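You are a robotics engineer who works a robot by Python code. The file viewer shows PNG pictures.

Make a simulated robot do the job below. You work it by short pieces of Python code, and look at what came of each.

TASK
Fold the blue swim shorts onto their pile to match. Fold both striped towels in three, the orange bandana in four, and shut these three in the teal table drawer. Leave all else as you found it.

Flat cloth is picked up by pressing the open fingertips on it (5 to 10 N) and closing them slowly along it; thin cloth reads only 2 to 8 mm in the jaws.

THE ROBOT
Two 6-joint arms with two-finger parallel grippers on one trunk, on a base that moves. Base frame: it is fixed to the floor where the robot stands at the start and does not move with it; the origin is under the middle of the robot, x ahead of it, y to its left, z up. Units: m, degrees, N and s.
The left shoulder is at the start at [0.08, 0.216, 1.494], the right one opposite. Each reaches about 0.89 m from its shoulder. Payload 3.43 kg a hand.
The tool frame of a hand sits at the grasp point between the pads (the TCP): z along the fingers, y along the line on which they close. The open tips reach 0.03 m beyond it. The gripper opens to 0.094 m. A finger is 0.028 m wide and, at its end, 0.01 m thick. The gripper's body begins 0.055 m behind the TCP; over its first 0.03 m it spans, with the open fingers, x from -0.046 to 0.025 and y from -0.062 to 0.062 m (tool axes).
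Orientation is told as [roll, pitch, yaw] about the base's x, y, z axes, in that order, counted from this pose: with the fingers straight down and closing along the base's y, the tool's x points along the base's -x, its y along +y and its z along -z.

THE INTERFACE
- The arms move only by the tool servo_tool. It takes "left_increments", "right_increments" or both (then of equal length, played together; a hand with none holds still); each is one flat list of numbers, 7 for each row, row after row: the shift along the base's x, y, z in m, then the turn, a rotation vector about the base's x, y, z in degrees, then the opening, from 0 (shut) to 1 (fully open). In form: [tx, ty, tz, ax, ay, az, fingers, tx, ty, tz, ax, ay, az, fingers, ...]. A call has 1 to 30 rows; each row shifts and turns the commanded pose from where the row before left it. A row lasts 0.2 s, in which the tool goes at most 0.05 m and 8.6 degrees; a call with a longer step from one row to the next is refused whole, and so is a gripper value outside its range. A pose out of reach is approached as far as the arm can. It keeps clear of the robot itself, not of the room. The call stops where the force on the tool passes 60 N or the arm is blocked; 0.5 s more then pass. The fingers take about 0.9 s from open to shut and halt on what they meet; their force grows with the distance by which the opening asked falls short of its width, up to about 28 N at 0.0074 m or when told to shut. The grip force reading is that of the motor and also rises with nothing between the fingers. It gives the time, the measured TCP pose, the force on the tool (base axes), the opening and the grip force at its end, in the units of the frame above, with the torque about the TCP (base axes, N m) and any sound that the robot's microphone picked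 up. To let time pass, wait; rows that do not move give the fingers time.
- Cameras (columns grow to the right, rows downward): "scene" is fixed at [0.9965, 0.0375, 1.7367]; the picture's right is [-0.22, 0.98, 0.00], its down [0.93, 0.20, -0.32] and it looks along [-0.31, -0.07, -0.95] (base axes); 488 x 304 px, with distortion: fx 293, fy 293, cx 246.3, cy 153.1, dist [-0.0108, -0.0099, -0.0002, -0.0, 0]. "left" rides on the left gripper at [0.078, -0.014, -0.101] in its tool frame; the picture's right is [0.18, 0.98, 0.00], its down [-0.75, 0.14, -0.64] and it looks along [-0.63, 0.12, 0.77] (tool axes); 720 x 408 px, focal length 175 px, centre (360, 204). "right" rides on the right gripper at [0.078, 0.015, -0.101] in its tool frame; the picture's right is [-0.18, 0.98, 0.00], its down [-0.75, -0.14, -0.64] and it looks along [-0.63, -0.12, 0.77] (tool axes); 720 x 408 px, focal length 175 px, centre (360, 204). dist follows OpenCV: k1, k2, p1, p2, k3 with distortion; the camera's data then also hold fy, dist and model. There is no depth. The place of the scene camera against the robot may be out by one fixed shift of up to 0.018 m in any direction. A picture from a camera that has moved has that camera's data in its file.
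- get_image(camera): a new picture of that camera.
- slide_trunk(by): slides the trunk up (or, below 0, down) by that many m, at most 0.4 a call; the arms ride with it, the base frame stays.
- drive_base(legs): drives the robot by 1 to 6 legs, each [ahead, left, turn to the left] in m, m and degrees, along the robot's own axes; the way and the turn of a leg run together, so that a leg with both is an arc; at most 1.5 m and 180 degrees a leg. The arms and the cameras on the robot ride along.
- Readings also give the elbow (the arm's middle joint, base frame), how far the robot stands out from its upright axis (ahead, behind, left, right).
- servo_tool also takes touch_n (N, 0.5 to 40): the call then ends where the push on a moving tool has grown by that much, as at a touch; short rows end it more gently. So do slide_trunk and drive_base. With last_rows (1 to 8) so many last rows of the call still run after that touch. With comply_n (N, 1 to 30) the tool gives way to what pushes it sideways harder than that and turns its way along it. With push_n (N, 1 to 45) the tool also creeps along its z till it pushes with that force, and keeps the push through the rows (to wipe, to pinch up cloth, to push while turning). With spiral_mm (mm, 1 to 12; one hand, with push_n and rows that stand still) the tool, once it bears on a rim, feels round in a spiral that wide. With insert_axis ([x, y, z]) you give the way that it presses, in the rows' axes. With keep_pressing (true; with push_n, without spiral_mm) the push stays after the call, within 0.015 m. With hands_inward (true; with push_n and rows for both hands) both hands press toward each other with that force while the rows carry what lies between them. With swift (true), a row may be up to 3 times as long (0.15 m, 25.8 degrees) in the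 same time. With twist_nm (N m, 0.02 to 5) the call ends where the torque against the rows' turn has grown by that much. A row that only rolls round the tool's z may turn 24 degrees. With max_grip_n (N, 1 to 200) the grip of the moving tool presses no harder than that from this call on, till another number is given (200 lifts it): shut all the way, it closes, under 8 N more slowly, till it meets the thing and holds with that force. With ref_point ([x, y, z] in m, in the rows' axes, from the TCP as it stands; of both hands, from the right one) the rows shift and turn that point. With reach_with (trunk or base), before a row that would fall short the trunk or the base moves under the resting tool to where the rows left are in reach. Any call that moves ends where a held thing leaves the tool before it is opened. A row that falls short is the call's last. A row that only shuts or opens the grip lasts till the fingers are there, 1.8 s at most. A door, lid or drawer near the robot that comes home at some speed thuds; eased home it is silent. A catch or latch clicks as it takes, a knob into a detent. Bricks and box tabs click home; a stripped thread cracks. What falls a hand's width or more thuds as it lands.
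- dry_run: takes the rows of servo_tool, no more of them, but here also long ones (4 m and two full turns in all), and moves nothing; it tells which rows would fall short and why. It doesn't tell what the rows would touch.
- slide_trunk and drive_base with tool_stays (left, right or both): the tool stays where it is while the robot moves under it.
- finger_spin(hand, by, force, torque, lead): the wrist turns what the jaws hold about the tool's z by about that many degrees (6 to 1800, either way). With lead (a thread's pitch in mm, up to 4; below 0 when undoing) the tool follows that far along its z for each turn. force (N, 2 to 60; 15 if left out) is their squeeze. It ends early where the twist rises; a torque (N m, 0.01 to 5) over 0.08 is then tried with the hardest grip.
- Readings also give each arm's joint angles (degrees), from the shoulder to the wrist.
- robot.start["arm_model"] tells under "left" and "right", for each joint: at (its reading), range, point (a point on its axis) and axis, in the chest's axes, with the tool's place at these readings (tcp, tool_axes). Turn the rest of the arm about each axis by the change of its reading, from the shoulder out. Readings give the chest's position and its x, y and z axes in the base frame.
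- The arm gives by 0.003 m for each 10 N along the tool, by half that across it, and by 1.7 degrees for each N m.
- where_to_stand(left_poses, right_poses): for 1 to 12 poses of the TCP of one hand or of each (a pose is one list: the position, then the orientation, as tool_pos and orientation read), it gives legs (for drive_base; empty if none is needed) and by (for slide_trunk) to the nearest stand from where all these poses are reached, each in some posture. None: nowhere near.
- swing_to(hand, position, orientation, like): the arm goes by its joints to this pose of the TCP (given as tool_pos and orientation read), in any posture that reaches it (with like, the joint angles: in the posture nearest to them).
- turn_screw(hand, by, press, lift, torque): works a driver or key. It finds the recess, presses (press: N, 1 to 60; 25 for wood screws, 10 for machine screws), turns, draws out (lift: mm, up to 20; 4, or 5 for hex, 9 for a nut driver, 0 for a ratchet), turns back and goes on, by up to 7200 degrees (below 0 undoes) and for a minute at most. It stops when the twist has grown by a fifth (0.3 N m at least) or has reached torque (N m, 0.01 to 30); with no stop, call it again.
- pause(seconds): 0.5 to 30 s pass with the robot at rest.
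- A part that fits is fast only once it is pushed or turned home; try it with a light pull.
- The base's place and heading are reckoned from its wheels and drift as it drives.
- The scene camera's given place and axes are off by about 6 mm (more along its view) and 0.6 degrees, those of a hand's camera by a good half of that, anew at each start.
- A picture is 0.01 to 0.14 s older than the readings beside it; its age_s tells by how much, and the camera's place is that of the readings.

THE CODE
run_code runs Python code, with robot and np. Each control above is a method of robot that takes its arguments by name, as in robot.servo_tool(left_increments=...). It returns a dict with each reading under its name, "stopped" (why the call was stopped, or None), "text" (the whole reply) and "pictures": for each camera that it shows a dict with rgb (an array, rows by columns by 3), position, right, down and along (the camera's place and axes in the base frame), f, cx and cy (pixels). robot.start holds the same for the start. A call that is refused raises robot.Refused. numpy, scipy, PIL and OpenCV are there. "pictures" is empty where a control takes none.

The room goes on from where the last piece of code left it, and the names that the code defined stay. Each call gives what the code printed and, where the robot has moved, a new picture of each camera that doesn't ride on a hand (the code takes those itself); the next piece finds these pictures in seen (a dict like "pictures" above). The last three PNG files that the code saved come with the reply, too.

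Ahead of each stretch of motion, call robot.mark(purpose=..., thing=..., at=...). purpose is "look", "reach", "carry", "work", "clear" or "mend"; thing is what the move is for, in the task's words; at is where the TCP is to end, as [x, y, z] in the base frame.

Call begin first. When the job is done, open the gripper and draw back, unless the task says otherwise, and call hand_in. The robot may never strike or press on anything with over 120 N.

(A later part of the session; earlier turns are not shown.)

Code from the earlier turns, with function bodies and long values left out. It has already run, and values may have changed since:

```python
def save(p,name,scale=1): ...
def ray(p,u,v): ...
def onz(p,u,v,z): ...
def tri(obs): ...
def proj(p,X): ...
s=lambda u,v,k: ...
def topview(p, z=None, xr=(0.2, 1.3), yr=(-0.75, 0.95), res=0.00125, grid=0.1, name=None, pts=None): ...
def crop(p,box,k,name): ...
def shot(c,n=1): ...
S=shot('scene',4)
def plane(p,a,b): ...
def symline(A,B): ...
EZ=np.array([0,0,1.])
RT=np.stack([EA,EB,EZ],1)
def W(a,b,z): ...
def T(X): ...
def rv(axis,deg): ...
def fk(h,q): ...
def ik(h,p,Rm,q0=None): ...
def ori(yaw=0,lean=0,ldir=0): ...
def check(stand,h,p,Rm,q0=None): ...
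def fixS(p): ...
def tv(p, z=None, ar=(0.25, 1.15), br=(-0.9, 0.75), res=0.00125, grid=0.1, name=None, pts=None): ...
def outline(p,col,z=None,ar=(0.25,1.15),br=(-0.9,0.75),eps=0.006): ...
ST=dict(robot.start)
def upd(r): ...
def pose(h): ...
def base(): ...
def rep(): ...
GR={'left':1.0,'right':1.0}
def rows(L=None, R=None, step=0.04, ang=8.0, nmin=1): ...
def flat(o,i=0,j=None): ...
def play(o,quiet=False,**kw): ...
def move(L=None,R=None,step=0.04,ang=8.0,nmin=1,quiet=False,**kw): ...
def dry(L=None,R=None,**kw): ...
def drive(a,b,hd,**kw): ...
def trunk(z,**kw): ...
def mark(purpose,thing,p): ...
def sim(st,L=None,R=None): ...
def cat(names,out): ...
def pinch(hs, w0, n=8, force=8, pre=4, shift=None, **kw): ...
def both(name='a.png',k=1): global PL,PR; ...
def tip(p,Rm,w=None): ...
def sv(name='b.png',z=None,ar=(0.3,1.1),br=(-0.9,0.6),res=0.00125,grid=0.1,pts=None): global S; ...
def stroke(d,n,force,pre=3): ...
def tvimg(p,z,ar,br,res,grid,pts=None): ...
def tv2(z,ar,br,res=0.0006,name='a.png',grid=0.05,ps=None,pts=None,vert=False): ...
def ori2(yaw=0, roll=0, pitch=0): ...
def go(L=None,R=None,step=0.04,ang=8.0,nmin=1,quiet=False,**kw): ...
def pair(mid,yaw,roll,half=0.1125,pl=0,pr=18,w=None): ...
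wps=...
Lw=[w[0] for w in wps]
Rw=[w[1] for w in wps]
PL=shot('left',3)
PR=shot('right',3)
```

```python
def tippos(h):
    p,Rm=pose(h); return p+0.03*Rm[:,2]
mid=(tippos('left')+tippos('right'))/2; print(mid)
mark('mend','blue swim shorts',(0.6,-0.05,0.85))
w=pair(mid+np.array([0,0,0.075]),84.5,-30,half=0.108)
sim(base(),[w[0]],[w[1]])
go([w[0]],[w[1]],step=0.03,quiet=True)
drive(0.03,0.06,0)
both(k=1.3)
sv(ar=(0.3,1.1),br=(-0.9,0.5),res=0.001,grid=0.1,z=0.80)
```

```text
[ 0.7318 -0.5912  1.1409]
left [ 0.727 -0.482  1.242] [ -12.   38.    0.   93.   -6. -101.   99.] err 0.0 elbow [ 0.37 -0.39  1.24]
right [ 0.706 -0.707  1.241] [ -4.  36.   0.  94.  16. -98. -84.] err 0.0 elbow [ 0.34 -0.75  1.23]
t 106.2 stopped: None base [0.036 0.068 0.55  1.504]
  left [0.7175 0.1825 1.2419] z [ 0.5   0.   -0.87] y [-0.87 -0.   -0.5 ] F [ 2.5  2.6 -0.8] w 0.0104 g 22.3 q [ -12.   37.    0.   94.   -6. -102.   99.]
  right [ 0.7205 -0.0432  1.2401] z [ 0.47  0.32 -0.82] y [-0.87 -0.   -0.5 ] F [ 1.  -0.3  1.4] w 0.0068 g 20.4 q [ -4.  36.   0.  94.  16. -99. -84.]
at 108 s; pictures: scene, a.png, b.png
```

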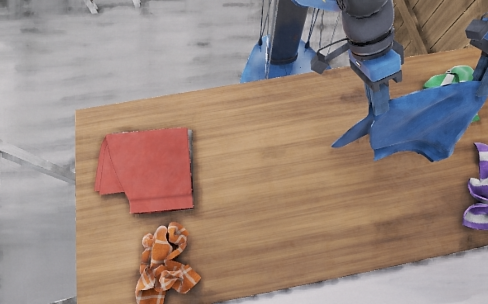

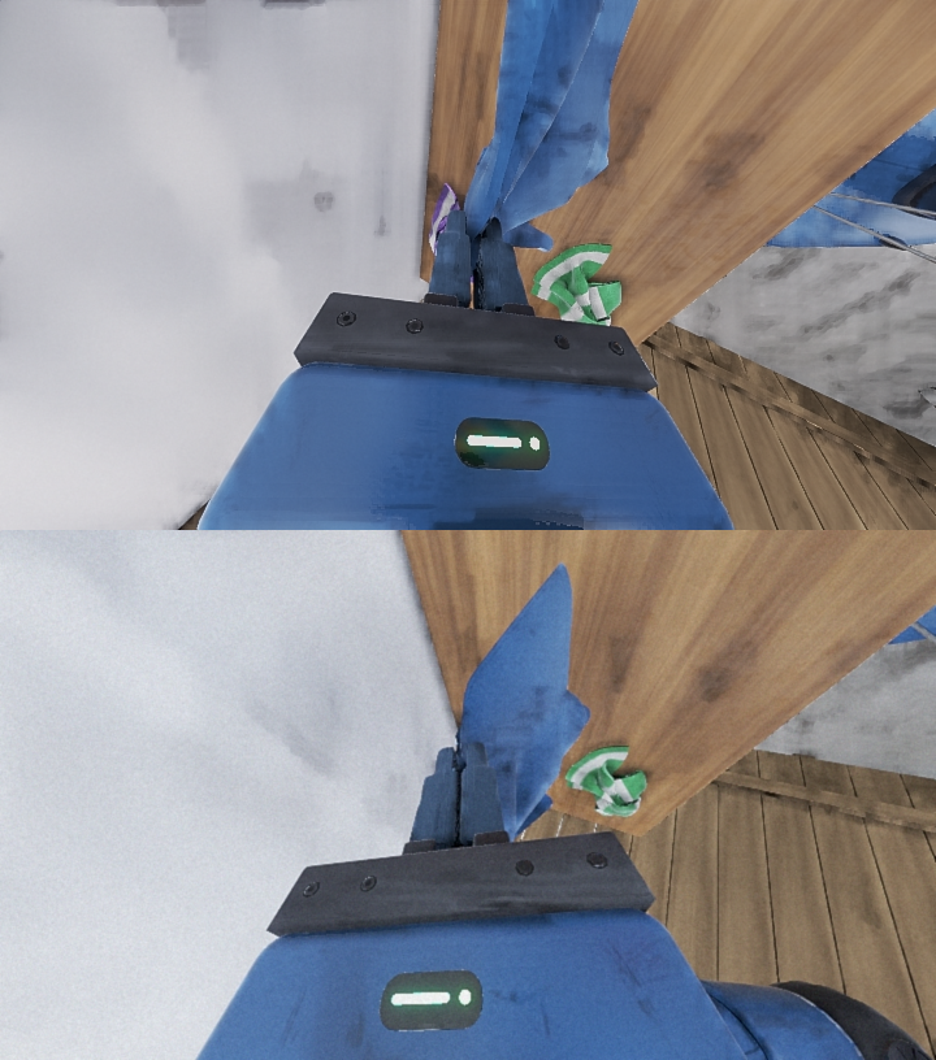

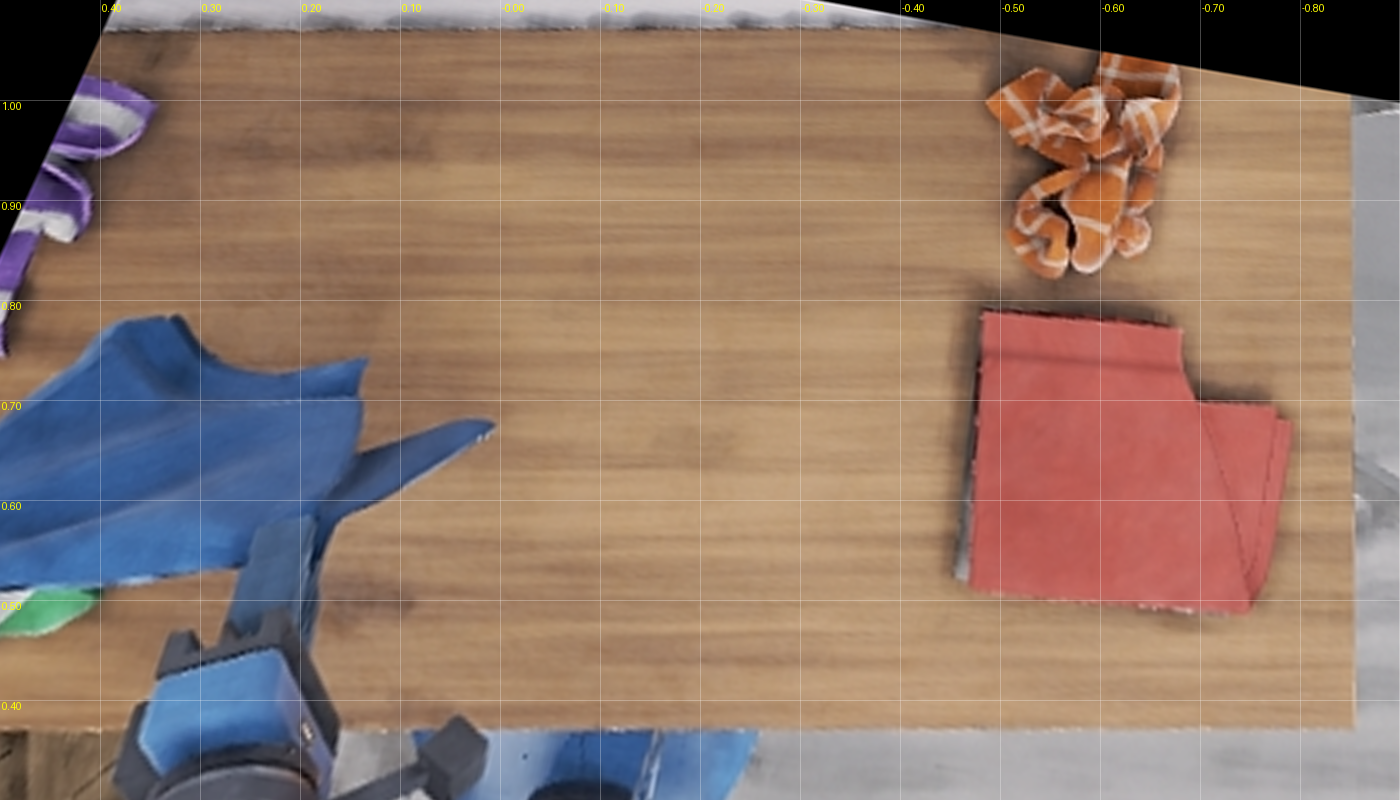

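```python
rep()
S=fixS(shot('scene',2));PL=shot('left');PR=shot('right')
crop(S,(300,40,488,200),6,'a.png')
wps=[pair((0.745,0.05,1.16),90,-30,half=0.106),pair((0.745,-0.03,1.085),90,-30,half=0.106),pair((0.66,-0.10,0.98),90,-30,half=0.106),pair((0.58,-0.15,0.89),90,-28,half=0.106),pair((0.53,-0.17,0.83),90,-25,half=0.106)]
Lw=[w[0] for w in wps];Rw=[w[1] for w in wps]
sim(base(),Lw,Rw);dry(Lw,Rw)
```

```text
t 106.2 stopped: None base [0.036 0.068 0.55  1.504]
  left [0.7175 0.1825 1.2419] z [ 0.5   0.   -0.87] y [-0.87 -0.   -0.5 ] F [ 2.5  2.6 -0.8] w 0.0104 g 22.3 q [ -12.   37.    0.   94.   -6. -102.   99.]
  right [ 0.7205 -0.0432  1.2401] z [ 0.47  0.32 -0.82] y [-0.87 -0.   -0.5 ] F [ 1.  -0.3  1.4] w 0.0068 g 20.4 q [ -4.  36.   0.  94.  16. -99. -84.]
left [0.73  0.156 1.186] [-15.  35.   0.  86.  -7. -92. 102.] err 0.0 elbow [0.35 0.23 1.23]
left [0.73  0.076 1.111] [-23.  35.   0.  72. -11. -79. 111.] err 0.0 elbow [0.34 0.19 1.23]
left [0.645 0.006 1.006] [-34.  26.   0.  69. -17. -70. 125.] err 0.0 elbow [0.27 0.18 1.2 ]
left [ 0.566 -0.044  0.916] [-43.  23.   0.  57. -21. -61. 140.] err 0.0 elbow [0.24 0.16 1.19]
left [ 0.517 -0.064  0.857] [-48.  25.   0.  43. -23. -53. 149.] err 0.0 elbow [0.24 0.14 1.19]
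right [ 0.731 -0.065  1.185] [ -1.  33.   0.  89.  17. -91. -88.] err 0.0 elbow [ 0.34 -0.14  1.22]
right [ 0.731 -0.145  1.11 ] [  7.  29.   0.  81.  21. -83. -99.] err 0.0 elbow [ 0.32 -0.17  1.21]
right [ 0.646 -0.215  1.005] [  18.   15.    0.   83.   27.  -76. -113.] err 0.0 elbow [ 0.24 -0.19  1.16]
right [ 0.567 -0.265  0.915] [  27.    8.    0.   77.   30.  -71. -128.] err 0.0 elbow [ 0.2  -0.19  1.15]
right [ 0.518 -0.285  0.856] [  33.    7.    0.   69.   31.  -67. -137.] err 0.0 elbow [ 0.18 -0.19  1.15]
15 rows
every row is in reach
at 109 s; pictures: scene, a.png
```

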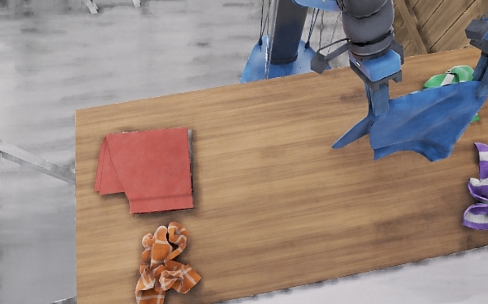

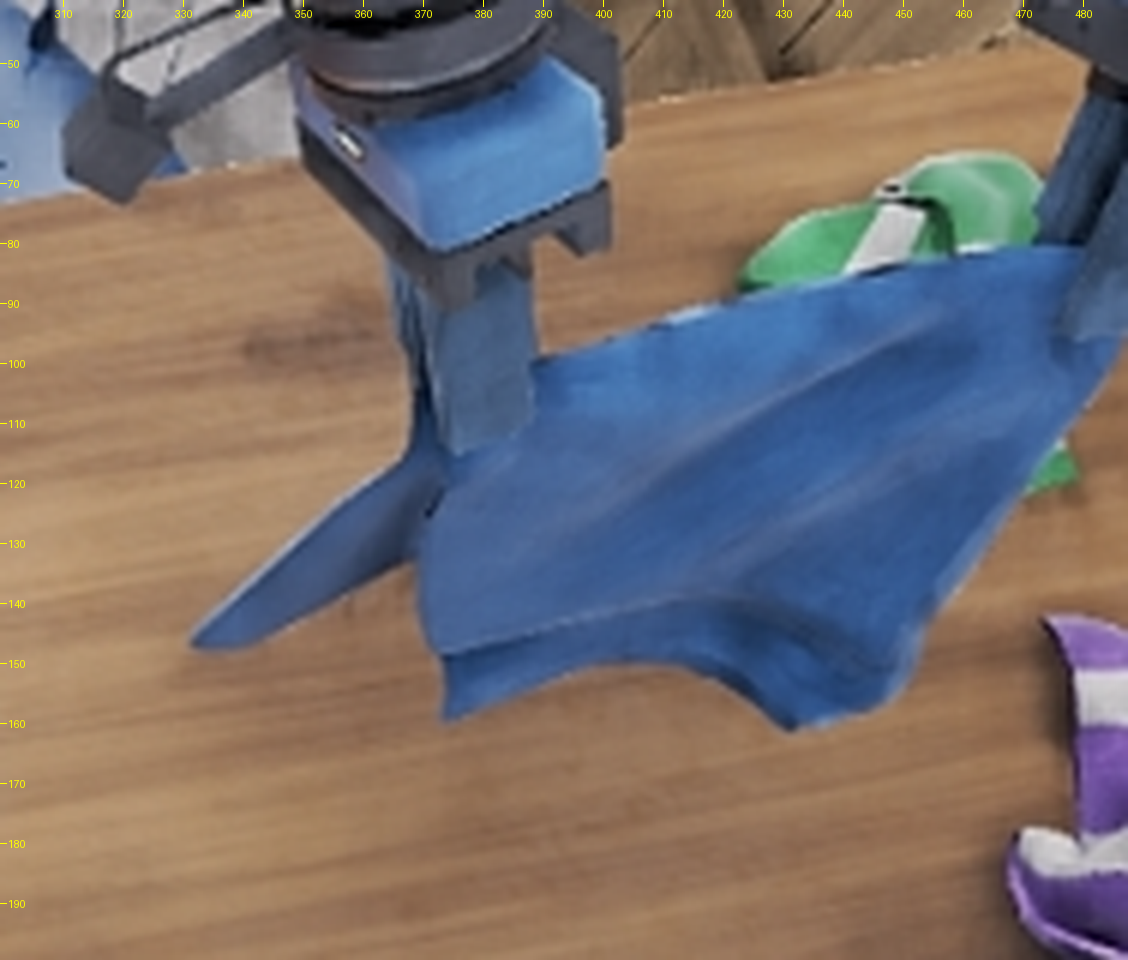

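```python
mark('mend','blue swim shorts',(0.517,-0.064,0.857))
go(Lw,Rw,step=0.03)
both(k=1.3)
sv(ar=(0.3,1.05),br=(-0.5,0.4),res=0.0008,grid=0.05,z=0.81)
```

```text
t 114.5 stopped: None base [0.036 0.068 0.55  1.504]
  left [ 0.517  -0.0598  0.8586] z [ 0.42 -0.   -0.91] y [-0.91 -0.   -0.42] F [2.4 3.2 3.1] w 0.0104 g 22.1 q [-48.  25.   0.  45. -23. -54. 148.]
  right [ 0.5182 -0.2827  0.8565] z [ 0.4   0.3  -0.86] y [-0.91  0.   -0.42] F [2.  1.4 0.8] w 0.005 g 27.9 q [  32.    7.    0.   69.   31.  -67. -136.]
  > left joints allow a turn about the tool's z of: [320.0, -20.0]
  > right joints allow a turn about the tool's z of: [300.0, -30.0]
at 116 s; pictures: scene, a.png, b.png
```

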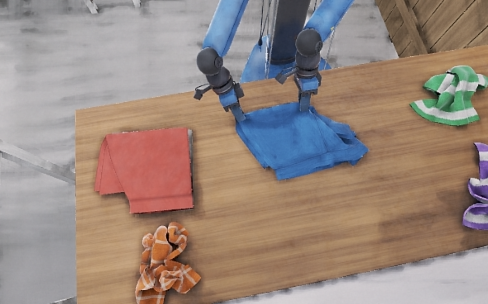

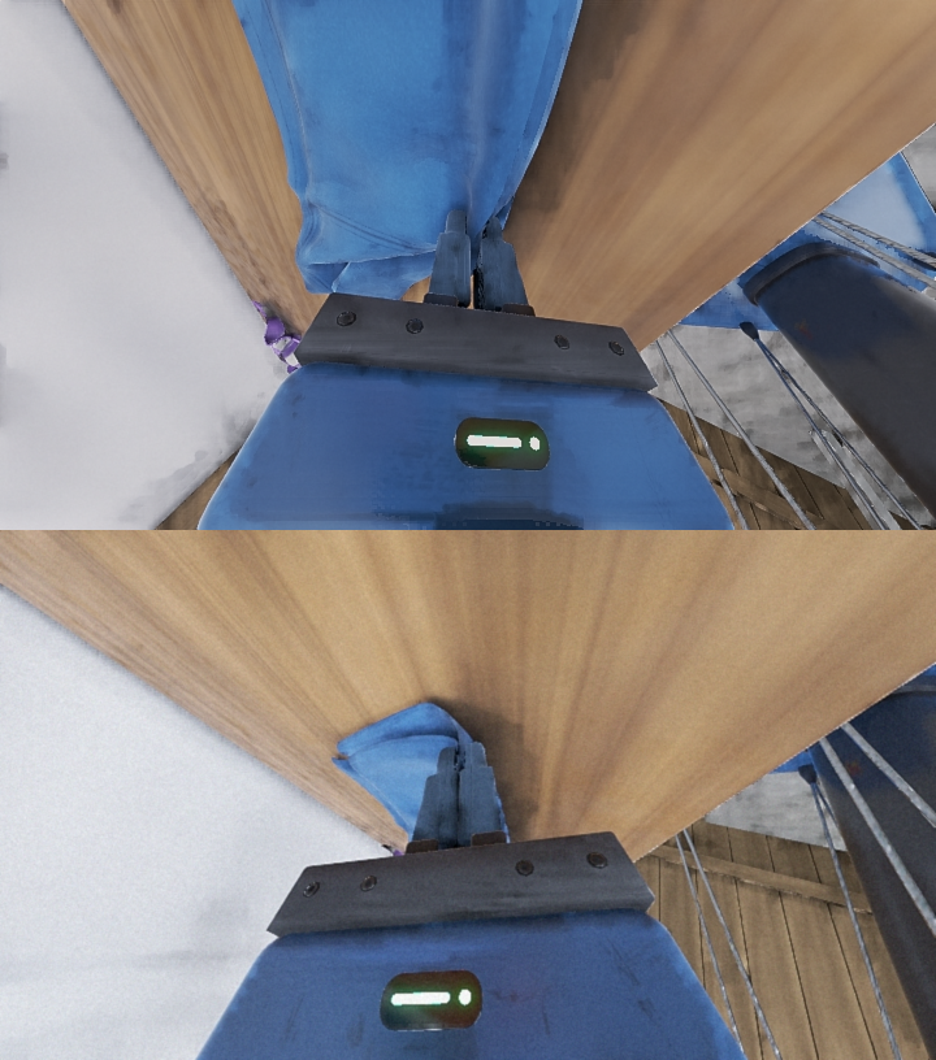

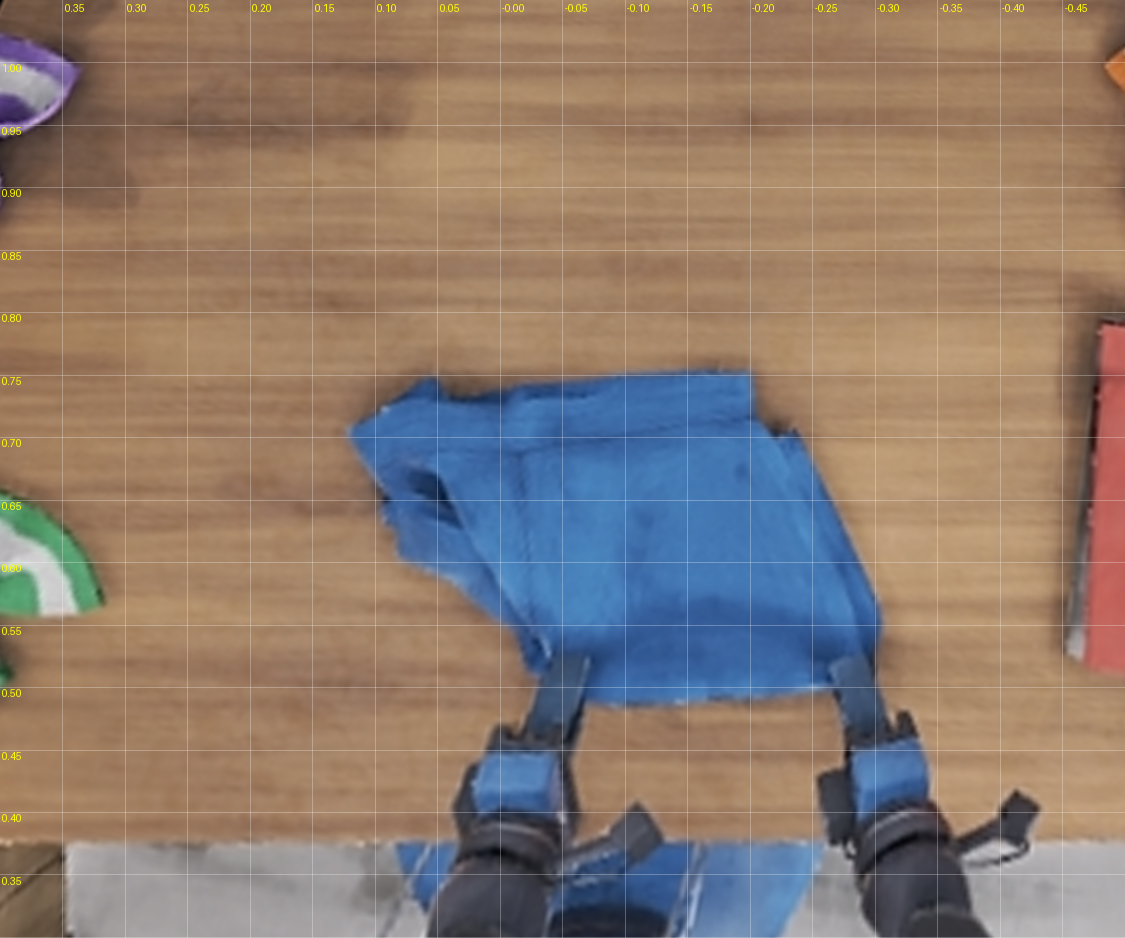

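```python
w=pair((0.53,-0.17,0.832),90,-25,half=0.106,w=0.045); w2=pair((0.525,-0.17,0.885),90,-20,half=0.11,w=0.05)
Lw=[w[0],w2[0],tip((0.68,0.06,0.91),ori2(0,0,15),0.05)];Rw=[w[1],w2[1],tip((0.68,-0.19,0.90),ori2(90,-12,10),0.06)]
sim(base(),Lw,Rw)
mark('mend','blue swim shorts waistband',(0.73,0.06,0.84))
go(Lw,Rw,nmin=2)
both(k=1.3)
sv(ar=(0.4,0.9),br=(-0.4,0.25),res=0.0006,grid=0.05,z=0.81)
tv2(0.81,(0.5,0.85),(-0.1,0.2),0.0004,name='c.png',ps=[PL,S])
```

```text
left [ 0.517 -0.064  0.859] [-48.  25.   0.  44. -23. -54. 149.] err 0.0 elbow [0.24 0.15 1.19]
left [ 0.515 -0.06   0.913] [-47.  22.   0.  61. -15. -70. 140.] err 0.0 elbow [0.23 0.16 1.18]
left [0.672 0.06  0.939] [-25.  38.   0.  40.  -7. -64.  26.] err 0.0 elbow [0.34 0.18 1.24]
right [ 0.518 -0.285  0.858] [  33.    7.    0.   69.   31.  -68. -136.] err 0.0 elbow [ 0.18 -0.19  1.15]
right [ 0.515 -0.289  0.912] [  32.    6.    0.   81.   26.  -81. -128.] err 0.0 elbow [ 0.18 -0.19  1.15]
right [ 0.674 -0.195  0.929] [  10.   30.    0.   52.   12.  -72. -103.] err 0.0 elbow [ 0.33 -0.18  1.21]
t 120.4 stopped: None base [0.036 0.068 0.55  1.504]
  left [0.6716 0.0582 0.9366] z [ 0.26 -0.   -0.97] y [ 0.  1. -0.] F [1.2 1.2 2.6] w 0.05 g 0.0 q [-25.  38.   0.  39.  -7. -63.  26.]
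  right [ 0.6735 -0.1964  0.9288] z [ 0.21  0.18 -0.96] y [-0.98 -0.01 -0.21] F [ 1.  -1.2  1. ] w 0.0608 g 0.0 q [  10.   30.    0.   51.   13.  -72. -104.]
  > left joints allow a turn about the tool's z of: [190.0, -140.0]
  > right joints allow a turn about the tool's z of: [270.0, -60.0]
at 120 s; pictures: scene, a.png, b.png, c.png
```

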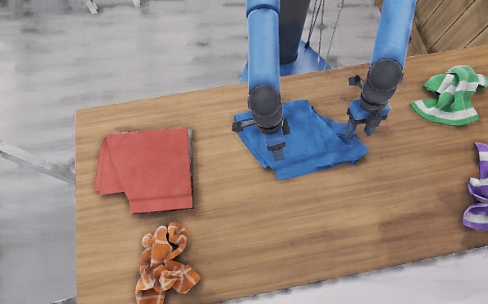

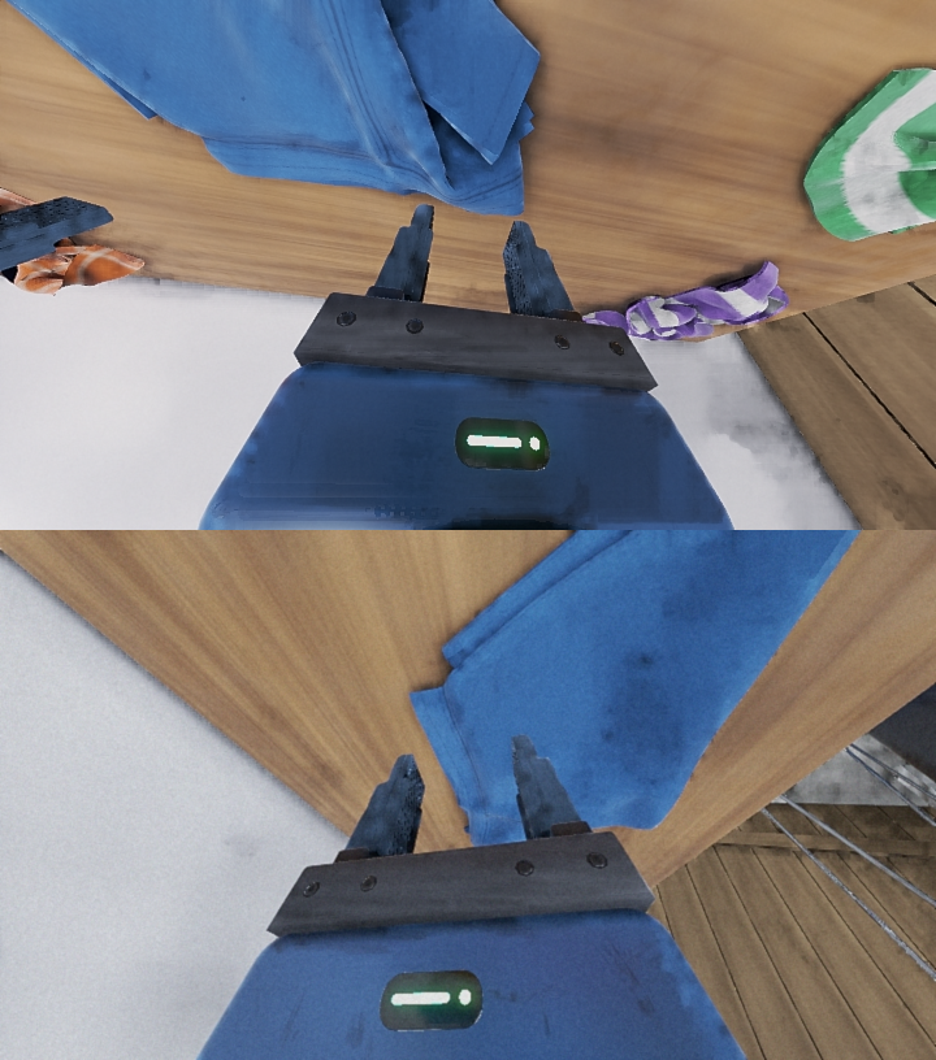

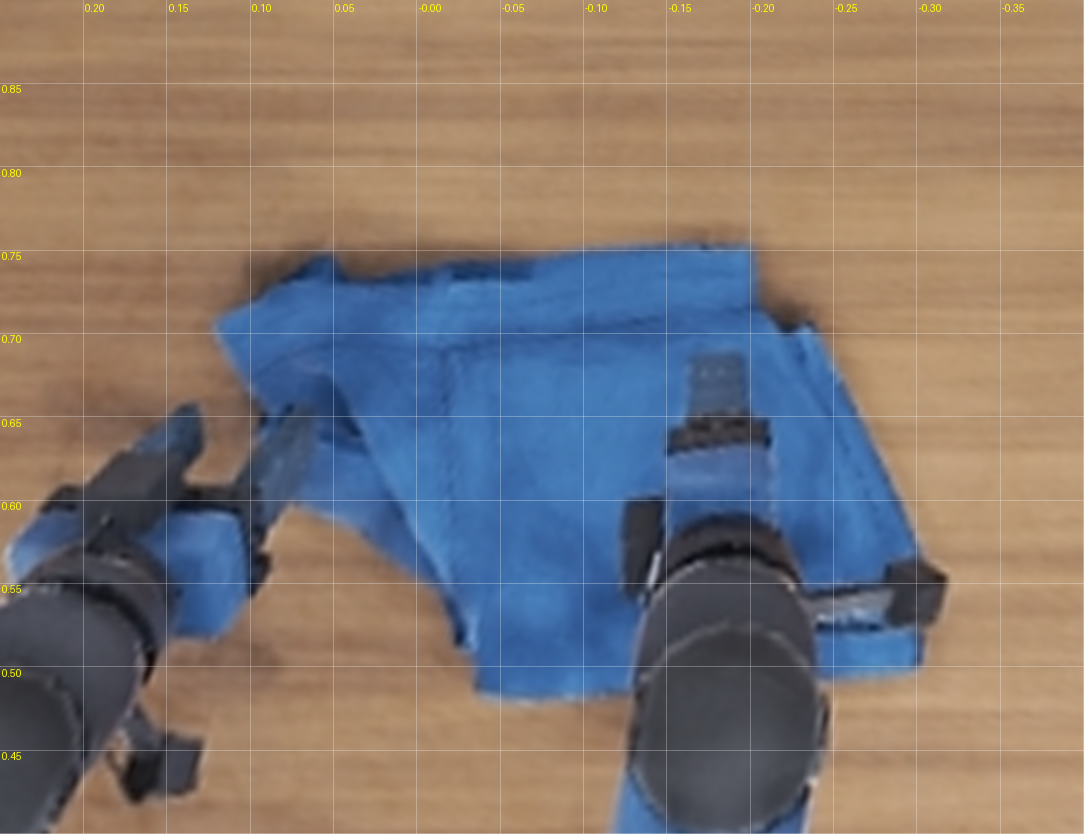

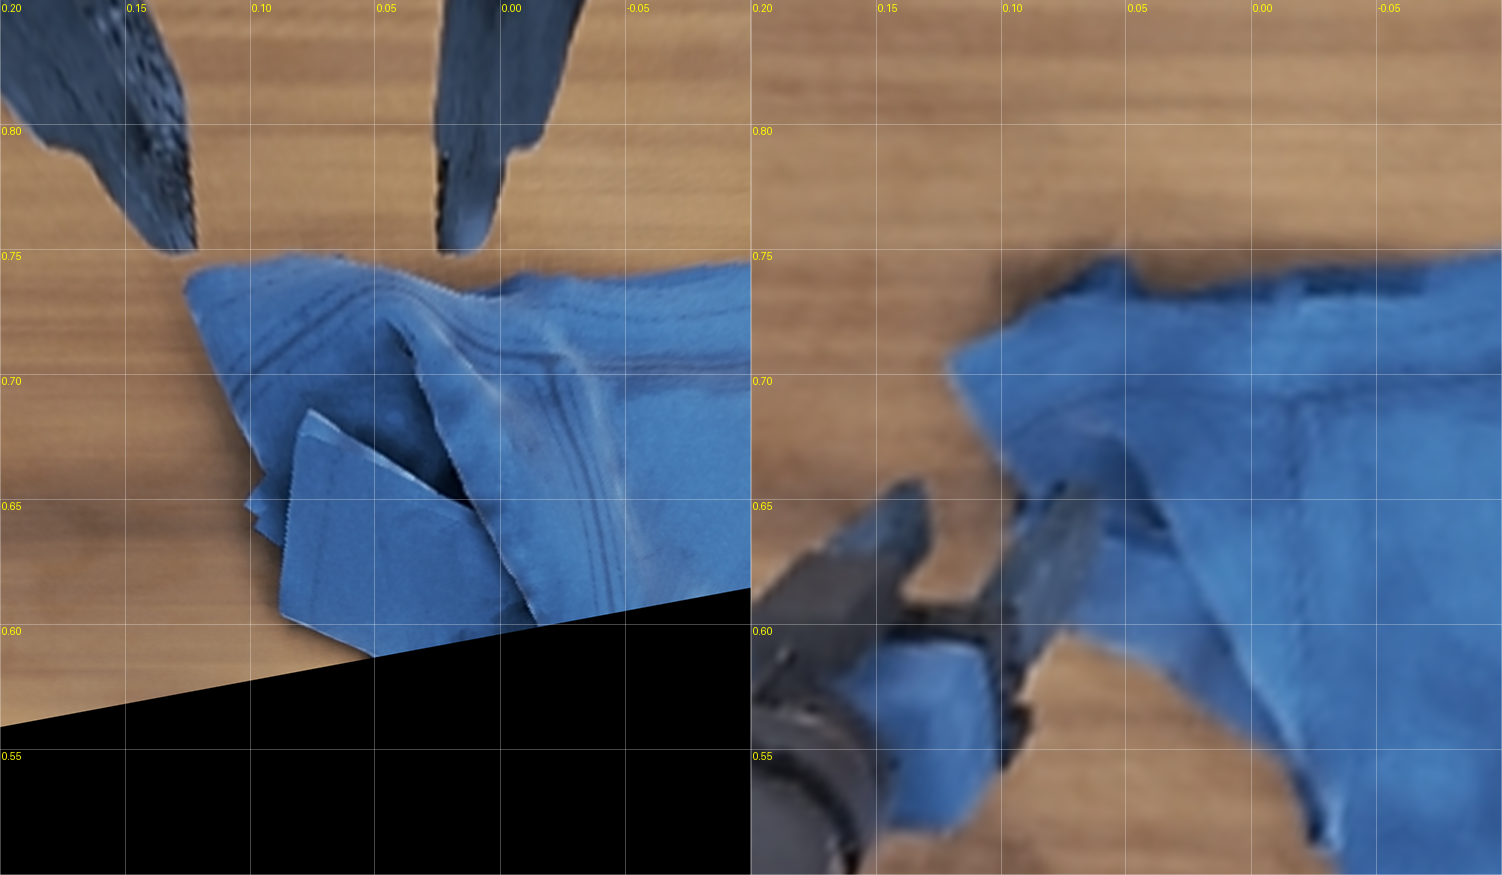

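```python
tv2(0.806,(0.62,0.82),(-0.3,-0.08),0.0004,name='c.png',ps=[PR,S])
```

```text
at 120 s; pictures: c.png
```

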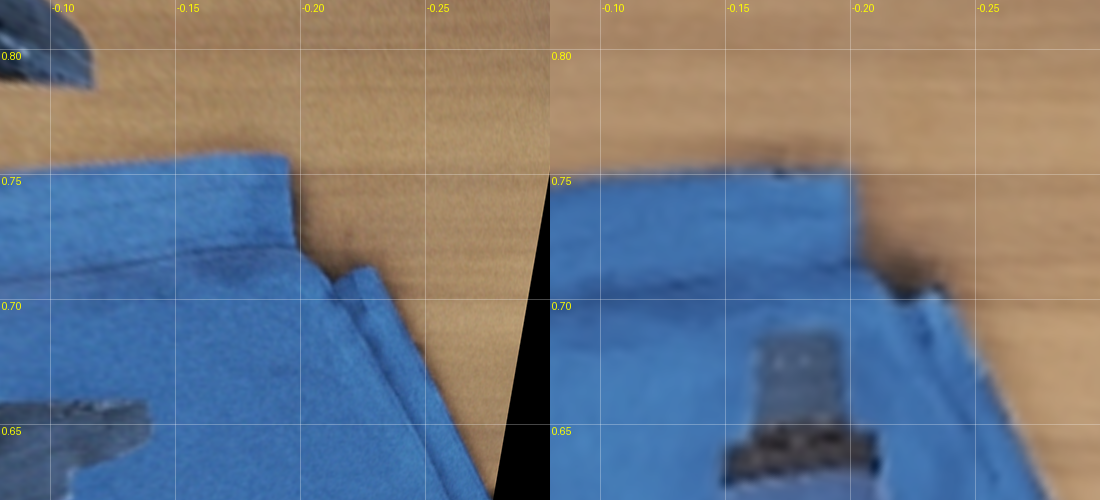

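```python
mark('mend','blue swim shorts waistband',(0.73,-0.15,0.836))
oR=ori2(0,0,15)
go([tip((0.66,0.22,0.99),ori2(0,0,15),0.055)],[tip((0.725,-0.157,0.93),ori2(0,0,22),0.055)],quiet=True)
trunk(1.40)
go(R=[tip((0.740,-0.157,0.815),oR,0.055)],nmin=2,quiet=True)
pinch(['right'],0.055,n=8,pre=5,shift={'right':(0,0.012,0)})
go(R=[tip((0.735,-0.135,0.86),ori2(0,0,18))],step=0.025)
PR=shot('right');save(PR,'a.png',1.5)
```

```text
t 125.1 stopped: None base [0.036 0.068 0.55  1.401]
  left [0.6524 0.2199 0.9163] z [ 0.26  0.   -0.97] y [-0.  1.  0.] F [ 0.5  1.1 -0.6] w 0.0533 g 0.1 q [ -8.  22.   0.  80.  -2. -88.   8.]
  right [ 0.7134 -0.1571  0.8535] z [ 0.37  0.01 -0.93] y [-0.  1.  0.] F [-0.5 -0.1  0.9] w 0.0547 g 0.1 q [  2.  29.   0.  58.   1. -64.  -2.]
t 129.3 stopped: None base [0.036 0.068 0.55  1.401]
  left [0.6518 0.2198 0.9159] z [ 0.26  0.   -0.97] y [-0.  1.  0.] F [-0.8  0.8  0. ] w 0.0533 g 0.1 q [ -8.  22.   0.  80.  -2. -88.   8.]
  right [ 0.7364 -0.1458  0.8355] z [ 0.26 -0.01 -0.97] y [ 0.01  1.   -0.01] F [ 1.4 -2.2  7.3] w 0.0079 g 4.9 q [  0.  43.   0.  30.  -0. -58.   1.]
  > right joints allow a turn about the tool's z of: [170.0, -170.0]
t 130.9 stopped: None base [0.036 0.068 0.55  1.401]
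  left [0.6524 0.2198 0.9156] z [ 0.26  0.   -0.97] y [-0.  1.  0.] F [ 0.3  1.  -0.5] w 0.0533 g 0.1 q [ -8.  22.   0.  80.  -2. -88.   8.]
  right [ 0.7247 -0.134   0.8842] z [ 0.3   0.01 -0.95] y [-0.    1.    0.01] F [-0.6  0.5  1.3] w 0.0076 g 3.1 q [ -1.  33.   0.  56.   0. -72.   1.]
  > right joints allow a turn about the tool's z of: [170.0, -170.0]
at 131 s; pictures: scene, a.png
```

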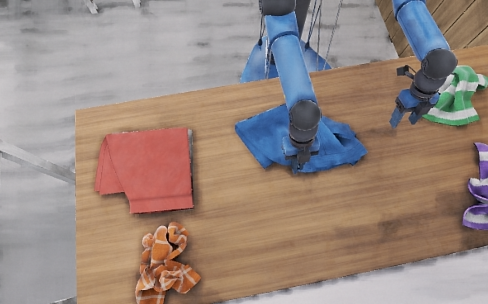

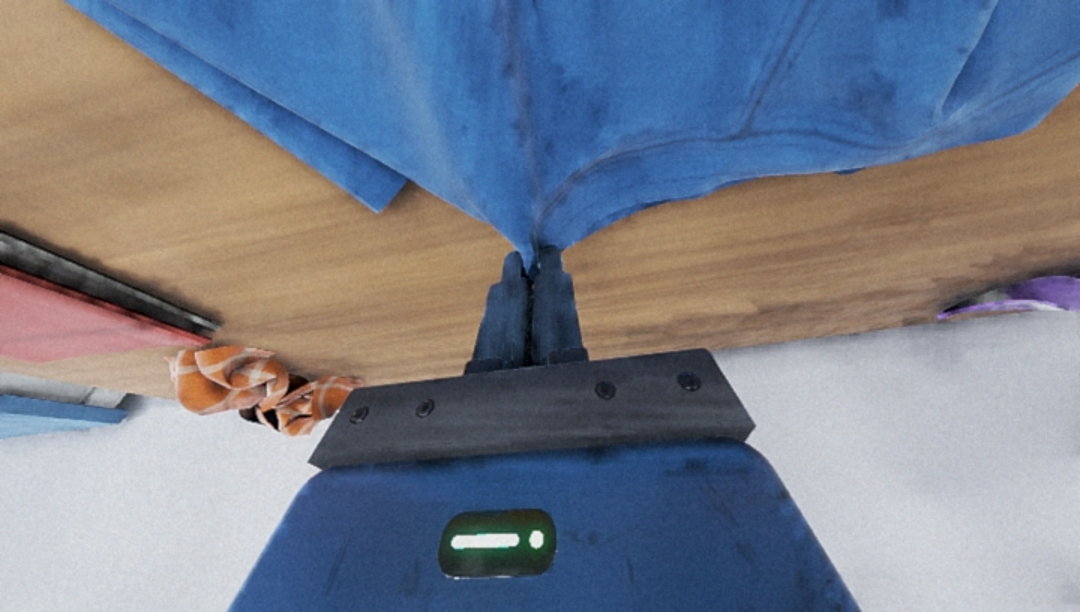

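```python
r=upd(robot.servo_tool(right_increments=[0,0,0,0,0,0,0]*2,max_grip_n=200));rep();print(r['text'])
```

```text
t 132.4 stopped: None base [0.036 0.068 0.55  1.401]
  left [0.6524 0.2199 0.9156] z [ 0.26  0.   -0.97] y [-0.  1.  0.] F [ 0.4  0.8 -0.6] w 0.0533 g 0.1 q [ -8.  22.   0.  80.  -2. -88.   8.]
  right [ 0.7248 -0.134   0.8843] z [ 0.3   0.01 -0.95] y [-0.    1.    0.01] F [-0.7  0.5  1.3] w 0.0076 g 3.8 q [ -1.  33.   0.  56.   0. -72.   1.]
  > right joints allow a turn about the tool's z of: [170.0, -170.0]
time_s: 132.4
left_tool_pos: [0.5166, 0.4551, 0.9156]
left_orientation: [0.2, -15.1, 22.7]
left_contact_force: [0.1, 0.9, -0.6]
left_mean force: [0.02, 0.95, -0.49]
left_wrist_torque: [0.02, -0.06, -0.05]
left_grip_width: 0.0533
left_finger_force: 0.1
left_joint angles: [-8.2, 22.5, 0.0, 80.2, -2.3, -87.7, 7.6]
left_elbow: [0.16, 0.351, 1.08]
right_tool_pos: [0.7202, 0.1567, 0.8843]
right_orientation: [0.5, -17.5, 22.6]
right_contact_force: [-0.8, 0.2, 1.3]
right_mean force: [-0.78, 0.22, 1.31]
right_wrist_torque: [-0.06, -0.13, -0.22]
right_grip_width: 0.0076
right_finger_force: 3.8
right_joint angles: [-0.6, 33.3, 0.0, 56.5, 0.2, -72.3, 1.1]
right_elbow: [0.373, 0.003, 1.118]
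right joints allow a turn about the tool's z of: [170.0, -170.0]
trunk travel left (down, up): [-0.732, 0.108]
robot x, y, heading: [0.0065, 0.077, 23.3]
stands out: [0.72, 0.38, 0.35, 0.37]
chest position: [0.0049, 0.0773, 1.4008]
chest axes: [[0.9193, 0.3936, -0.0003], [-0.3936, 0.9193, 0.0], [0.0003, 0.0001, 1.0]]
at 133 s; pictures: scene
```

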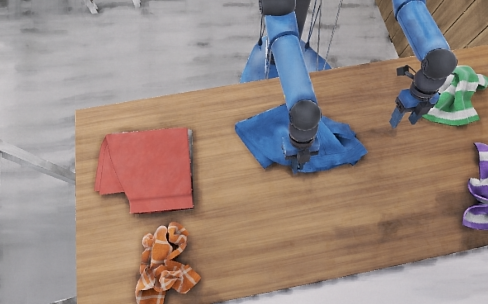

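```python
r=upd(robot.servo_tool(right_increments=[0,0,0,0,0,0,0.04]*2+[0,0,0,0,0,0,0]*3));rep()
```

```text
t 133.9 stopped: None base [0.036 0.068 0.55  1.401]
  left [0.6524 0.2199 0.9156] z [ 0.26  0.   -0.97] y [-0.  1.  0.] F [ 0.3  1.  -0.4] w 0.0533 g 0.0 q [ -8.  22.   0.  80.  -2. -88.   8.]
  right [ 0.7251 -0.134   0.8848] z [ 0.3   0.01 -0.95] y [-0.    1.    0.01] F [-0.8  0.4  0.9] w 0.0054 g 19.0 q [ -1.  33.   0.  56.   0. -72.   1.]
  > right joints allow a turn about the tool's z of: [170.0, -170.0]
at 134 s; pictures: scene
```

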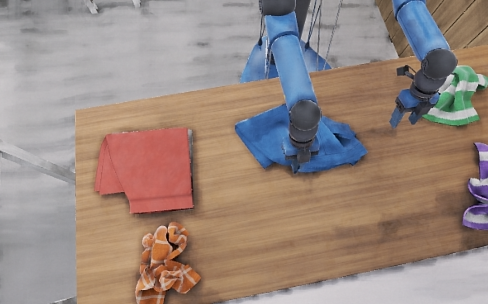

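```python
def firm(hs):
    bad=[h for h in hs if ST[h+'_finger_force']<14]
    if bad:
        upd(robot.servo_tool(**{h+'_increments':[0,0,0,0,0,0,0.04]*2+[0,0,0,0,0,0,0]*3 for h in bad})); print('re-ordered',bad); rep()
def pinch(hs,w0=None,n=8,force=8,pre=4,shift=None,**kw):
    o={}
    for h in hs:
        g=GR[h]; d=RT@np.array((shift or {}).get(h,(0,0,0)),float)/n
        gs=list(np.linspace(g,0.15,n)[1:])+[0]
        o[h]=[[0,0,0,0,0,0,g]]*pre+[list(d)+[0,0,0,x] for x in gs]+[[0,0,0,0,0,0,0]]*3
    r=play(o,push_n=force,**kw); firm(hs); return r
Rw=[tip((0.735,-0.08,1.02),ori2(0,0,25)),tip((0.73,-0.05,1.16),ori2(0,0,38))]
mark('mend','blue swim shorts waistband',Rw[-1][0])
go(R=Rw,step=0.035)
both(k=1.3)
S=fixS(shot('scene',2));crop(S,(200,60,420,220),6,'b.png')
```

```text
t 136.9 stopped: None base [0.036 0.068 0.55  1.401]
  left [0.6525 0.2198 0.9155] z [ 0.26  0.   -0.97] y [-0.  1.  0.] F [ 1.1  1.4 -0.4] w 0.0533 g 0.2 q [ -8.  22.   0.  80.  -2. -88.   8.]
  right [ 0.711  -0.0493  1.1841] z [ 0.62 -0.   -0.78] y [ 0.  1. -0.] F [ 0.6  0.4 -0.8] w 0.0054 g 18.8 q [ -11.   36.    0.  103.   -8. -102.    8.]
  > right joints allow a turn about the tool's z of: [160.0, -180.0]
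at 138 s; pictures: scene, a.png, b.png
```

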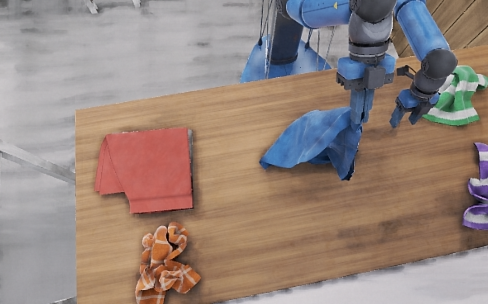

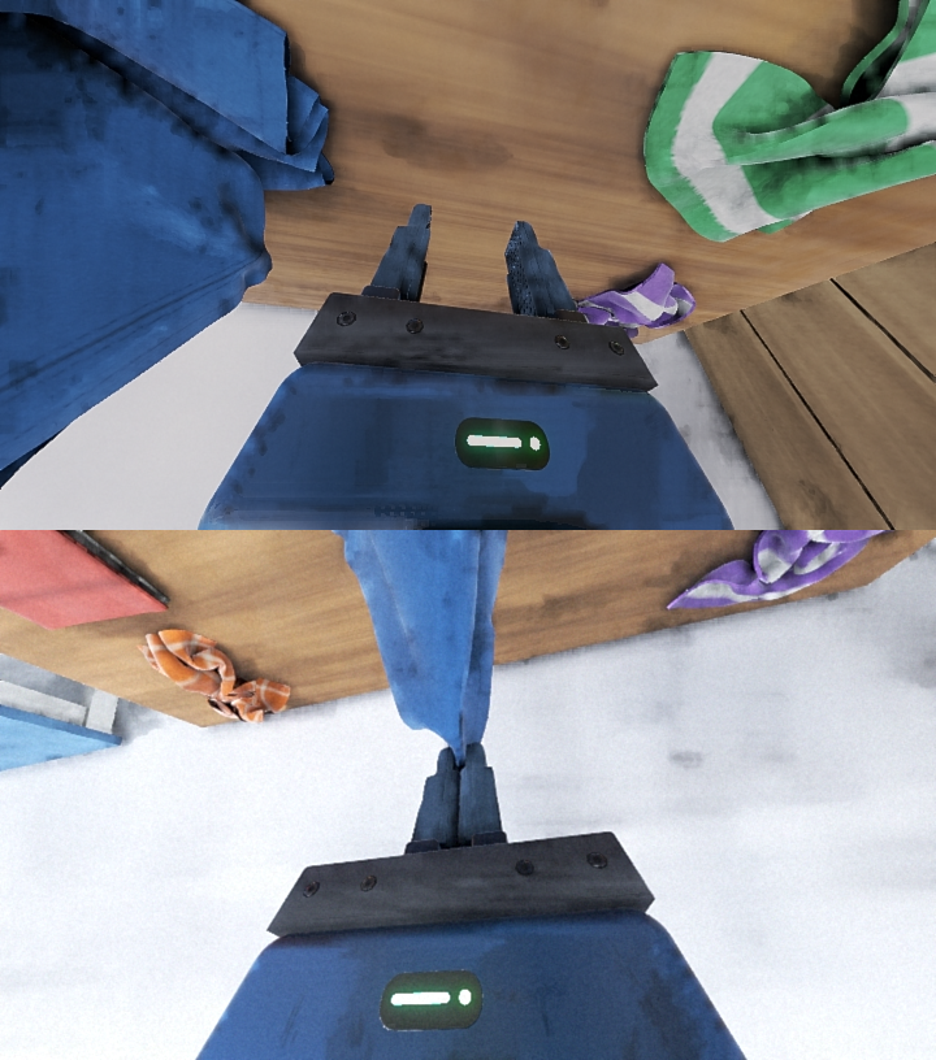

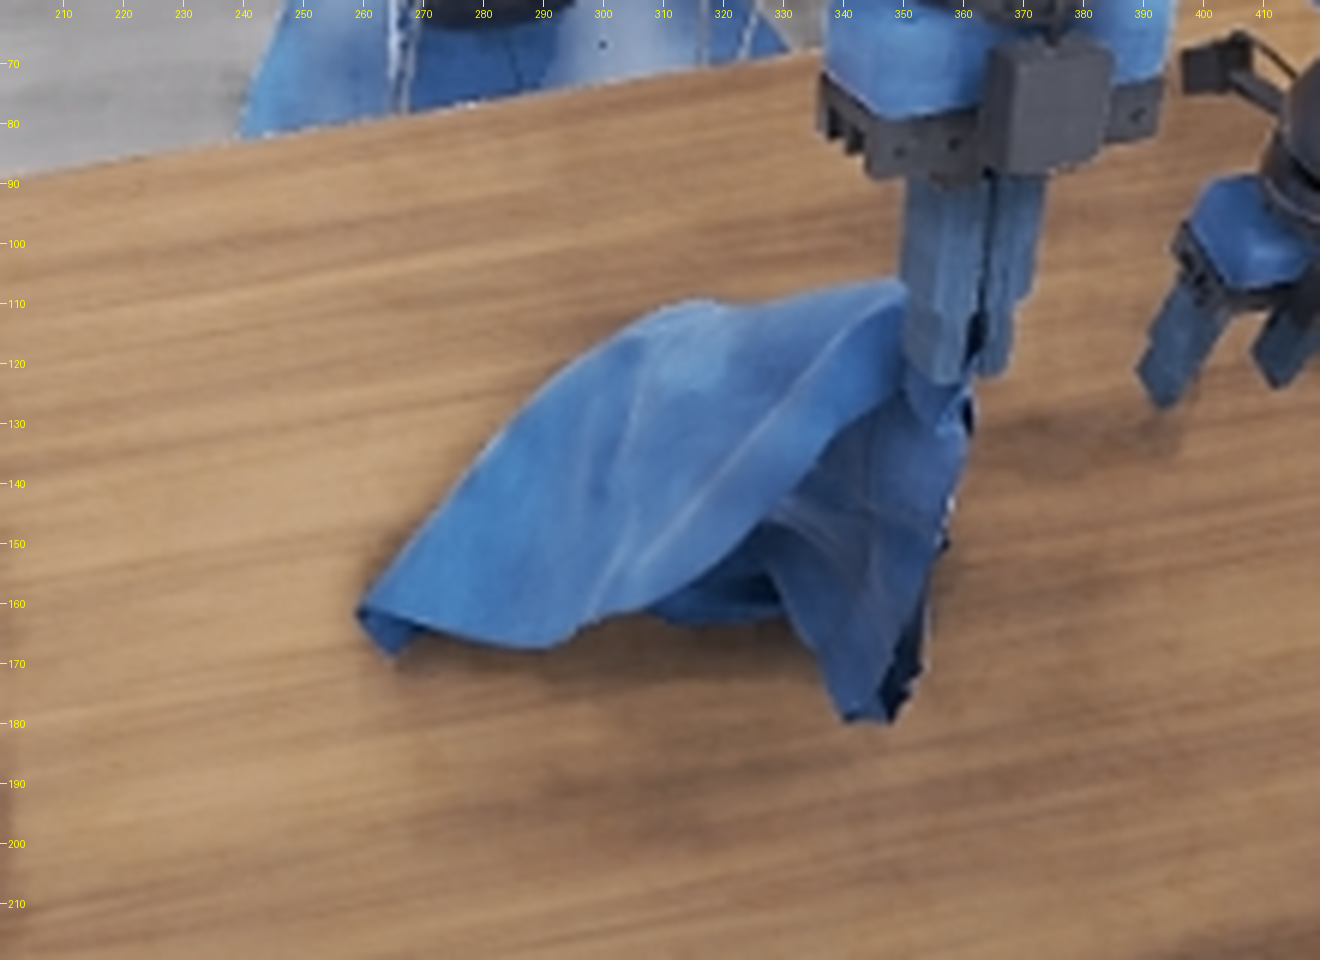

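```python
X,e=tri([(S,346,180),(PL,270/1.3,268/1.3)]);print(T(X),e)
Rw=[tip((0.735,-0.075,1.185),ori2(0,0,40)),tip((0.735,-0.17,1.13),ori2(0,0,36)),tip((0.73,-0.27,1.04),ori2(0,0,30)),tip((0.725,-0.34,0.95),ori2(0,0,28))]
mark('mend','blue swim shorts waistband',Rw[-1][0])
go([None,None,None,tip((0.68,0.10,0.90),ori2(0,0,18),0.055)],Rw,step=0.03)
both(k=1.3)
sv(ar=(0.4,0.95),br=(-0.4,0.25),res=0.0006,grid=0.05,z=0.81)
tv2(0.806,(0.6,0.9),(-0.15,0.15),0.0005,name='c.png',ps=[PL,S])
```

```text
[0.8035 0.0062 0.8526] [0.0057, 0.0057]
t 143.0 stopped: None base [0.036 0.068 0.55  1.401]
  left [0.6705 0.1005 0.928 ] z [ 0.3   0.   -0.95] y [-0.  1. -0.] F [0.3 2.5 1.3] w 0.0533 g 0.0 q [-21.  29.   0.  71.  -6. -84.  20.]
  right [ 0.7113 -0.3406  0.9753] z [ 0.46  0.   -0.89] y [-0.  1.  0.] F [ 0.7 -1.3  1.7] w 0.0054 g 19.2 q [ 22.  31.   0.  74.  10. -79. -21.]
  > left joints allow a turn about the tool's z of: [190.0, -150.0]
  > right joints allow a turn about the tool's z of: [190.0, -150.0]
at 143 s; pictures: scene, a.png, b.png, c.png
```

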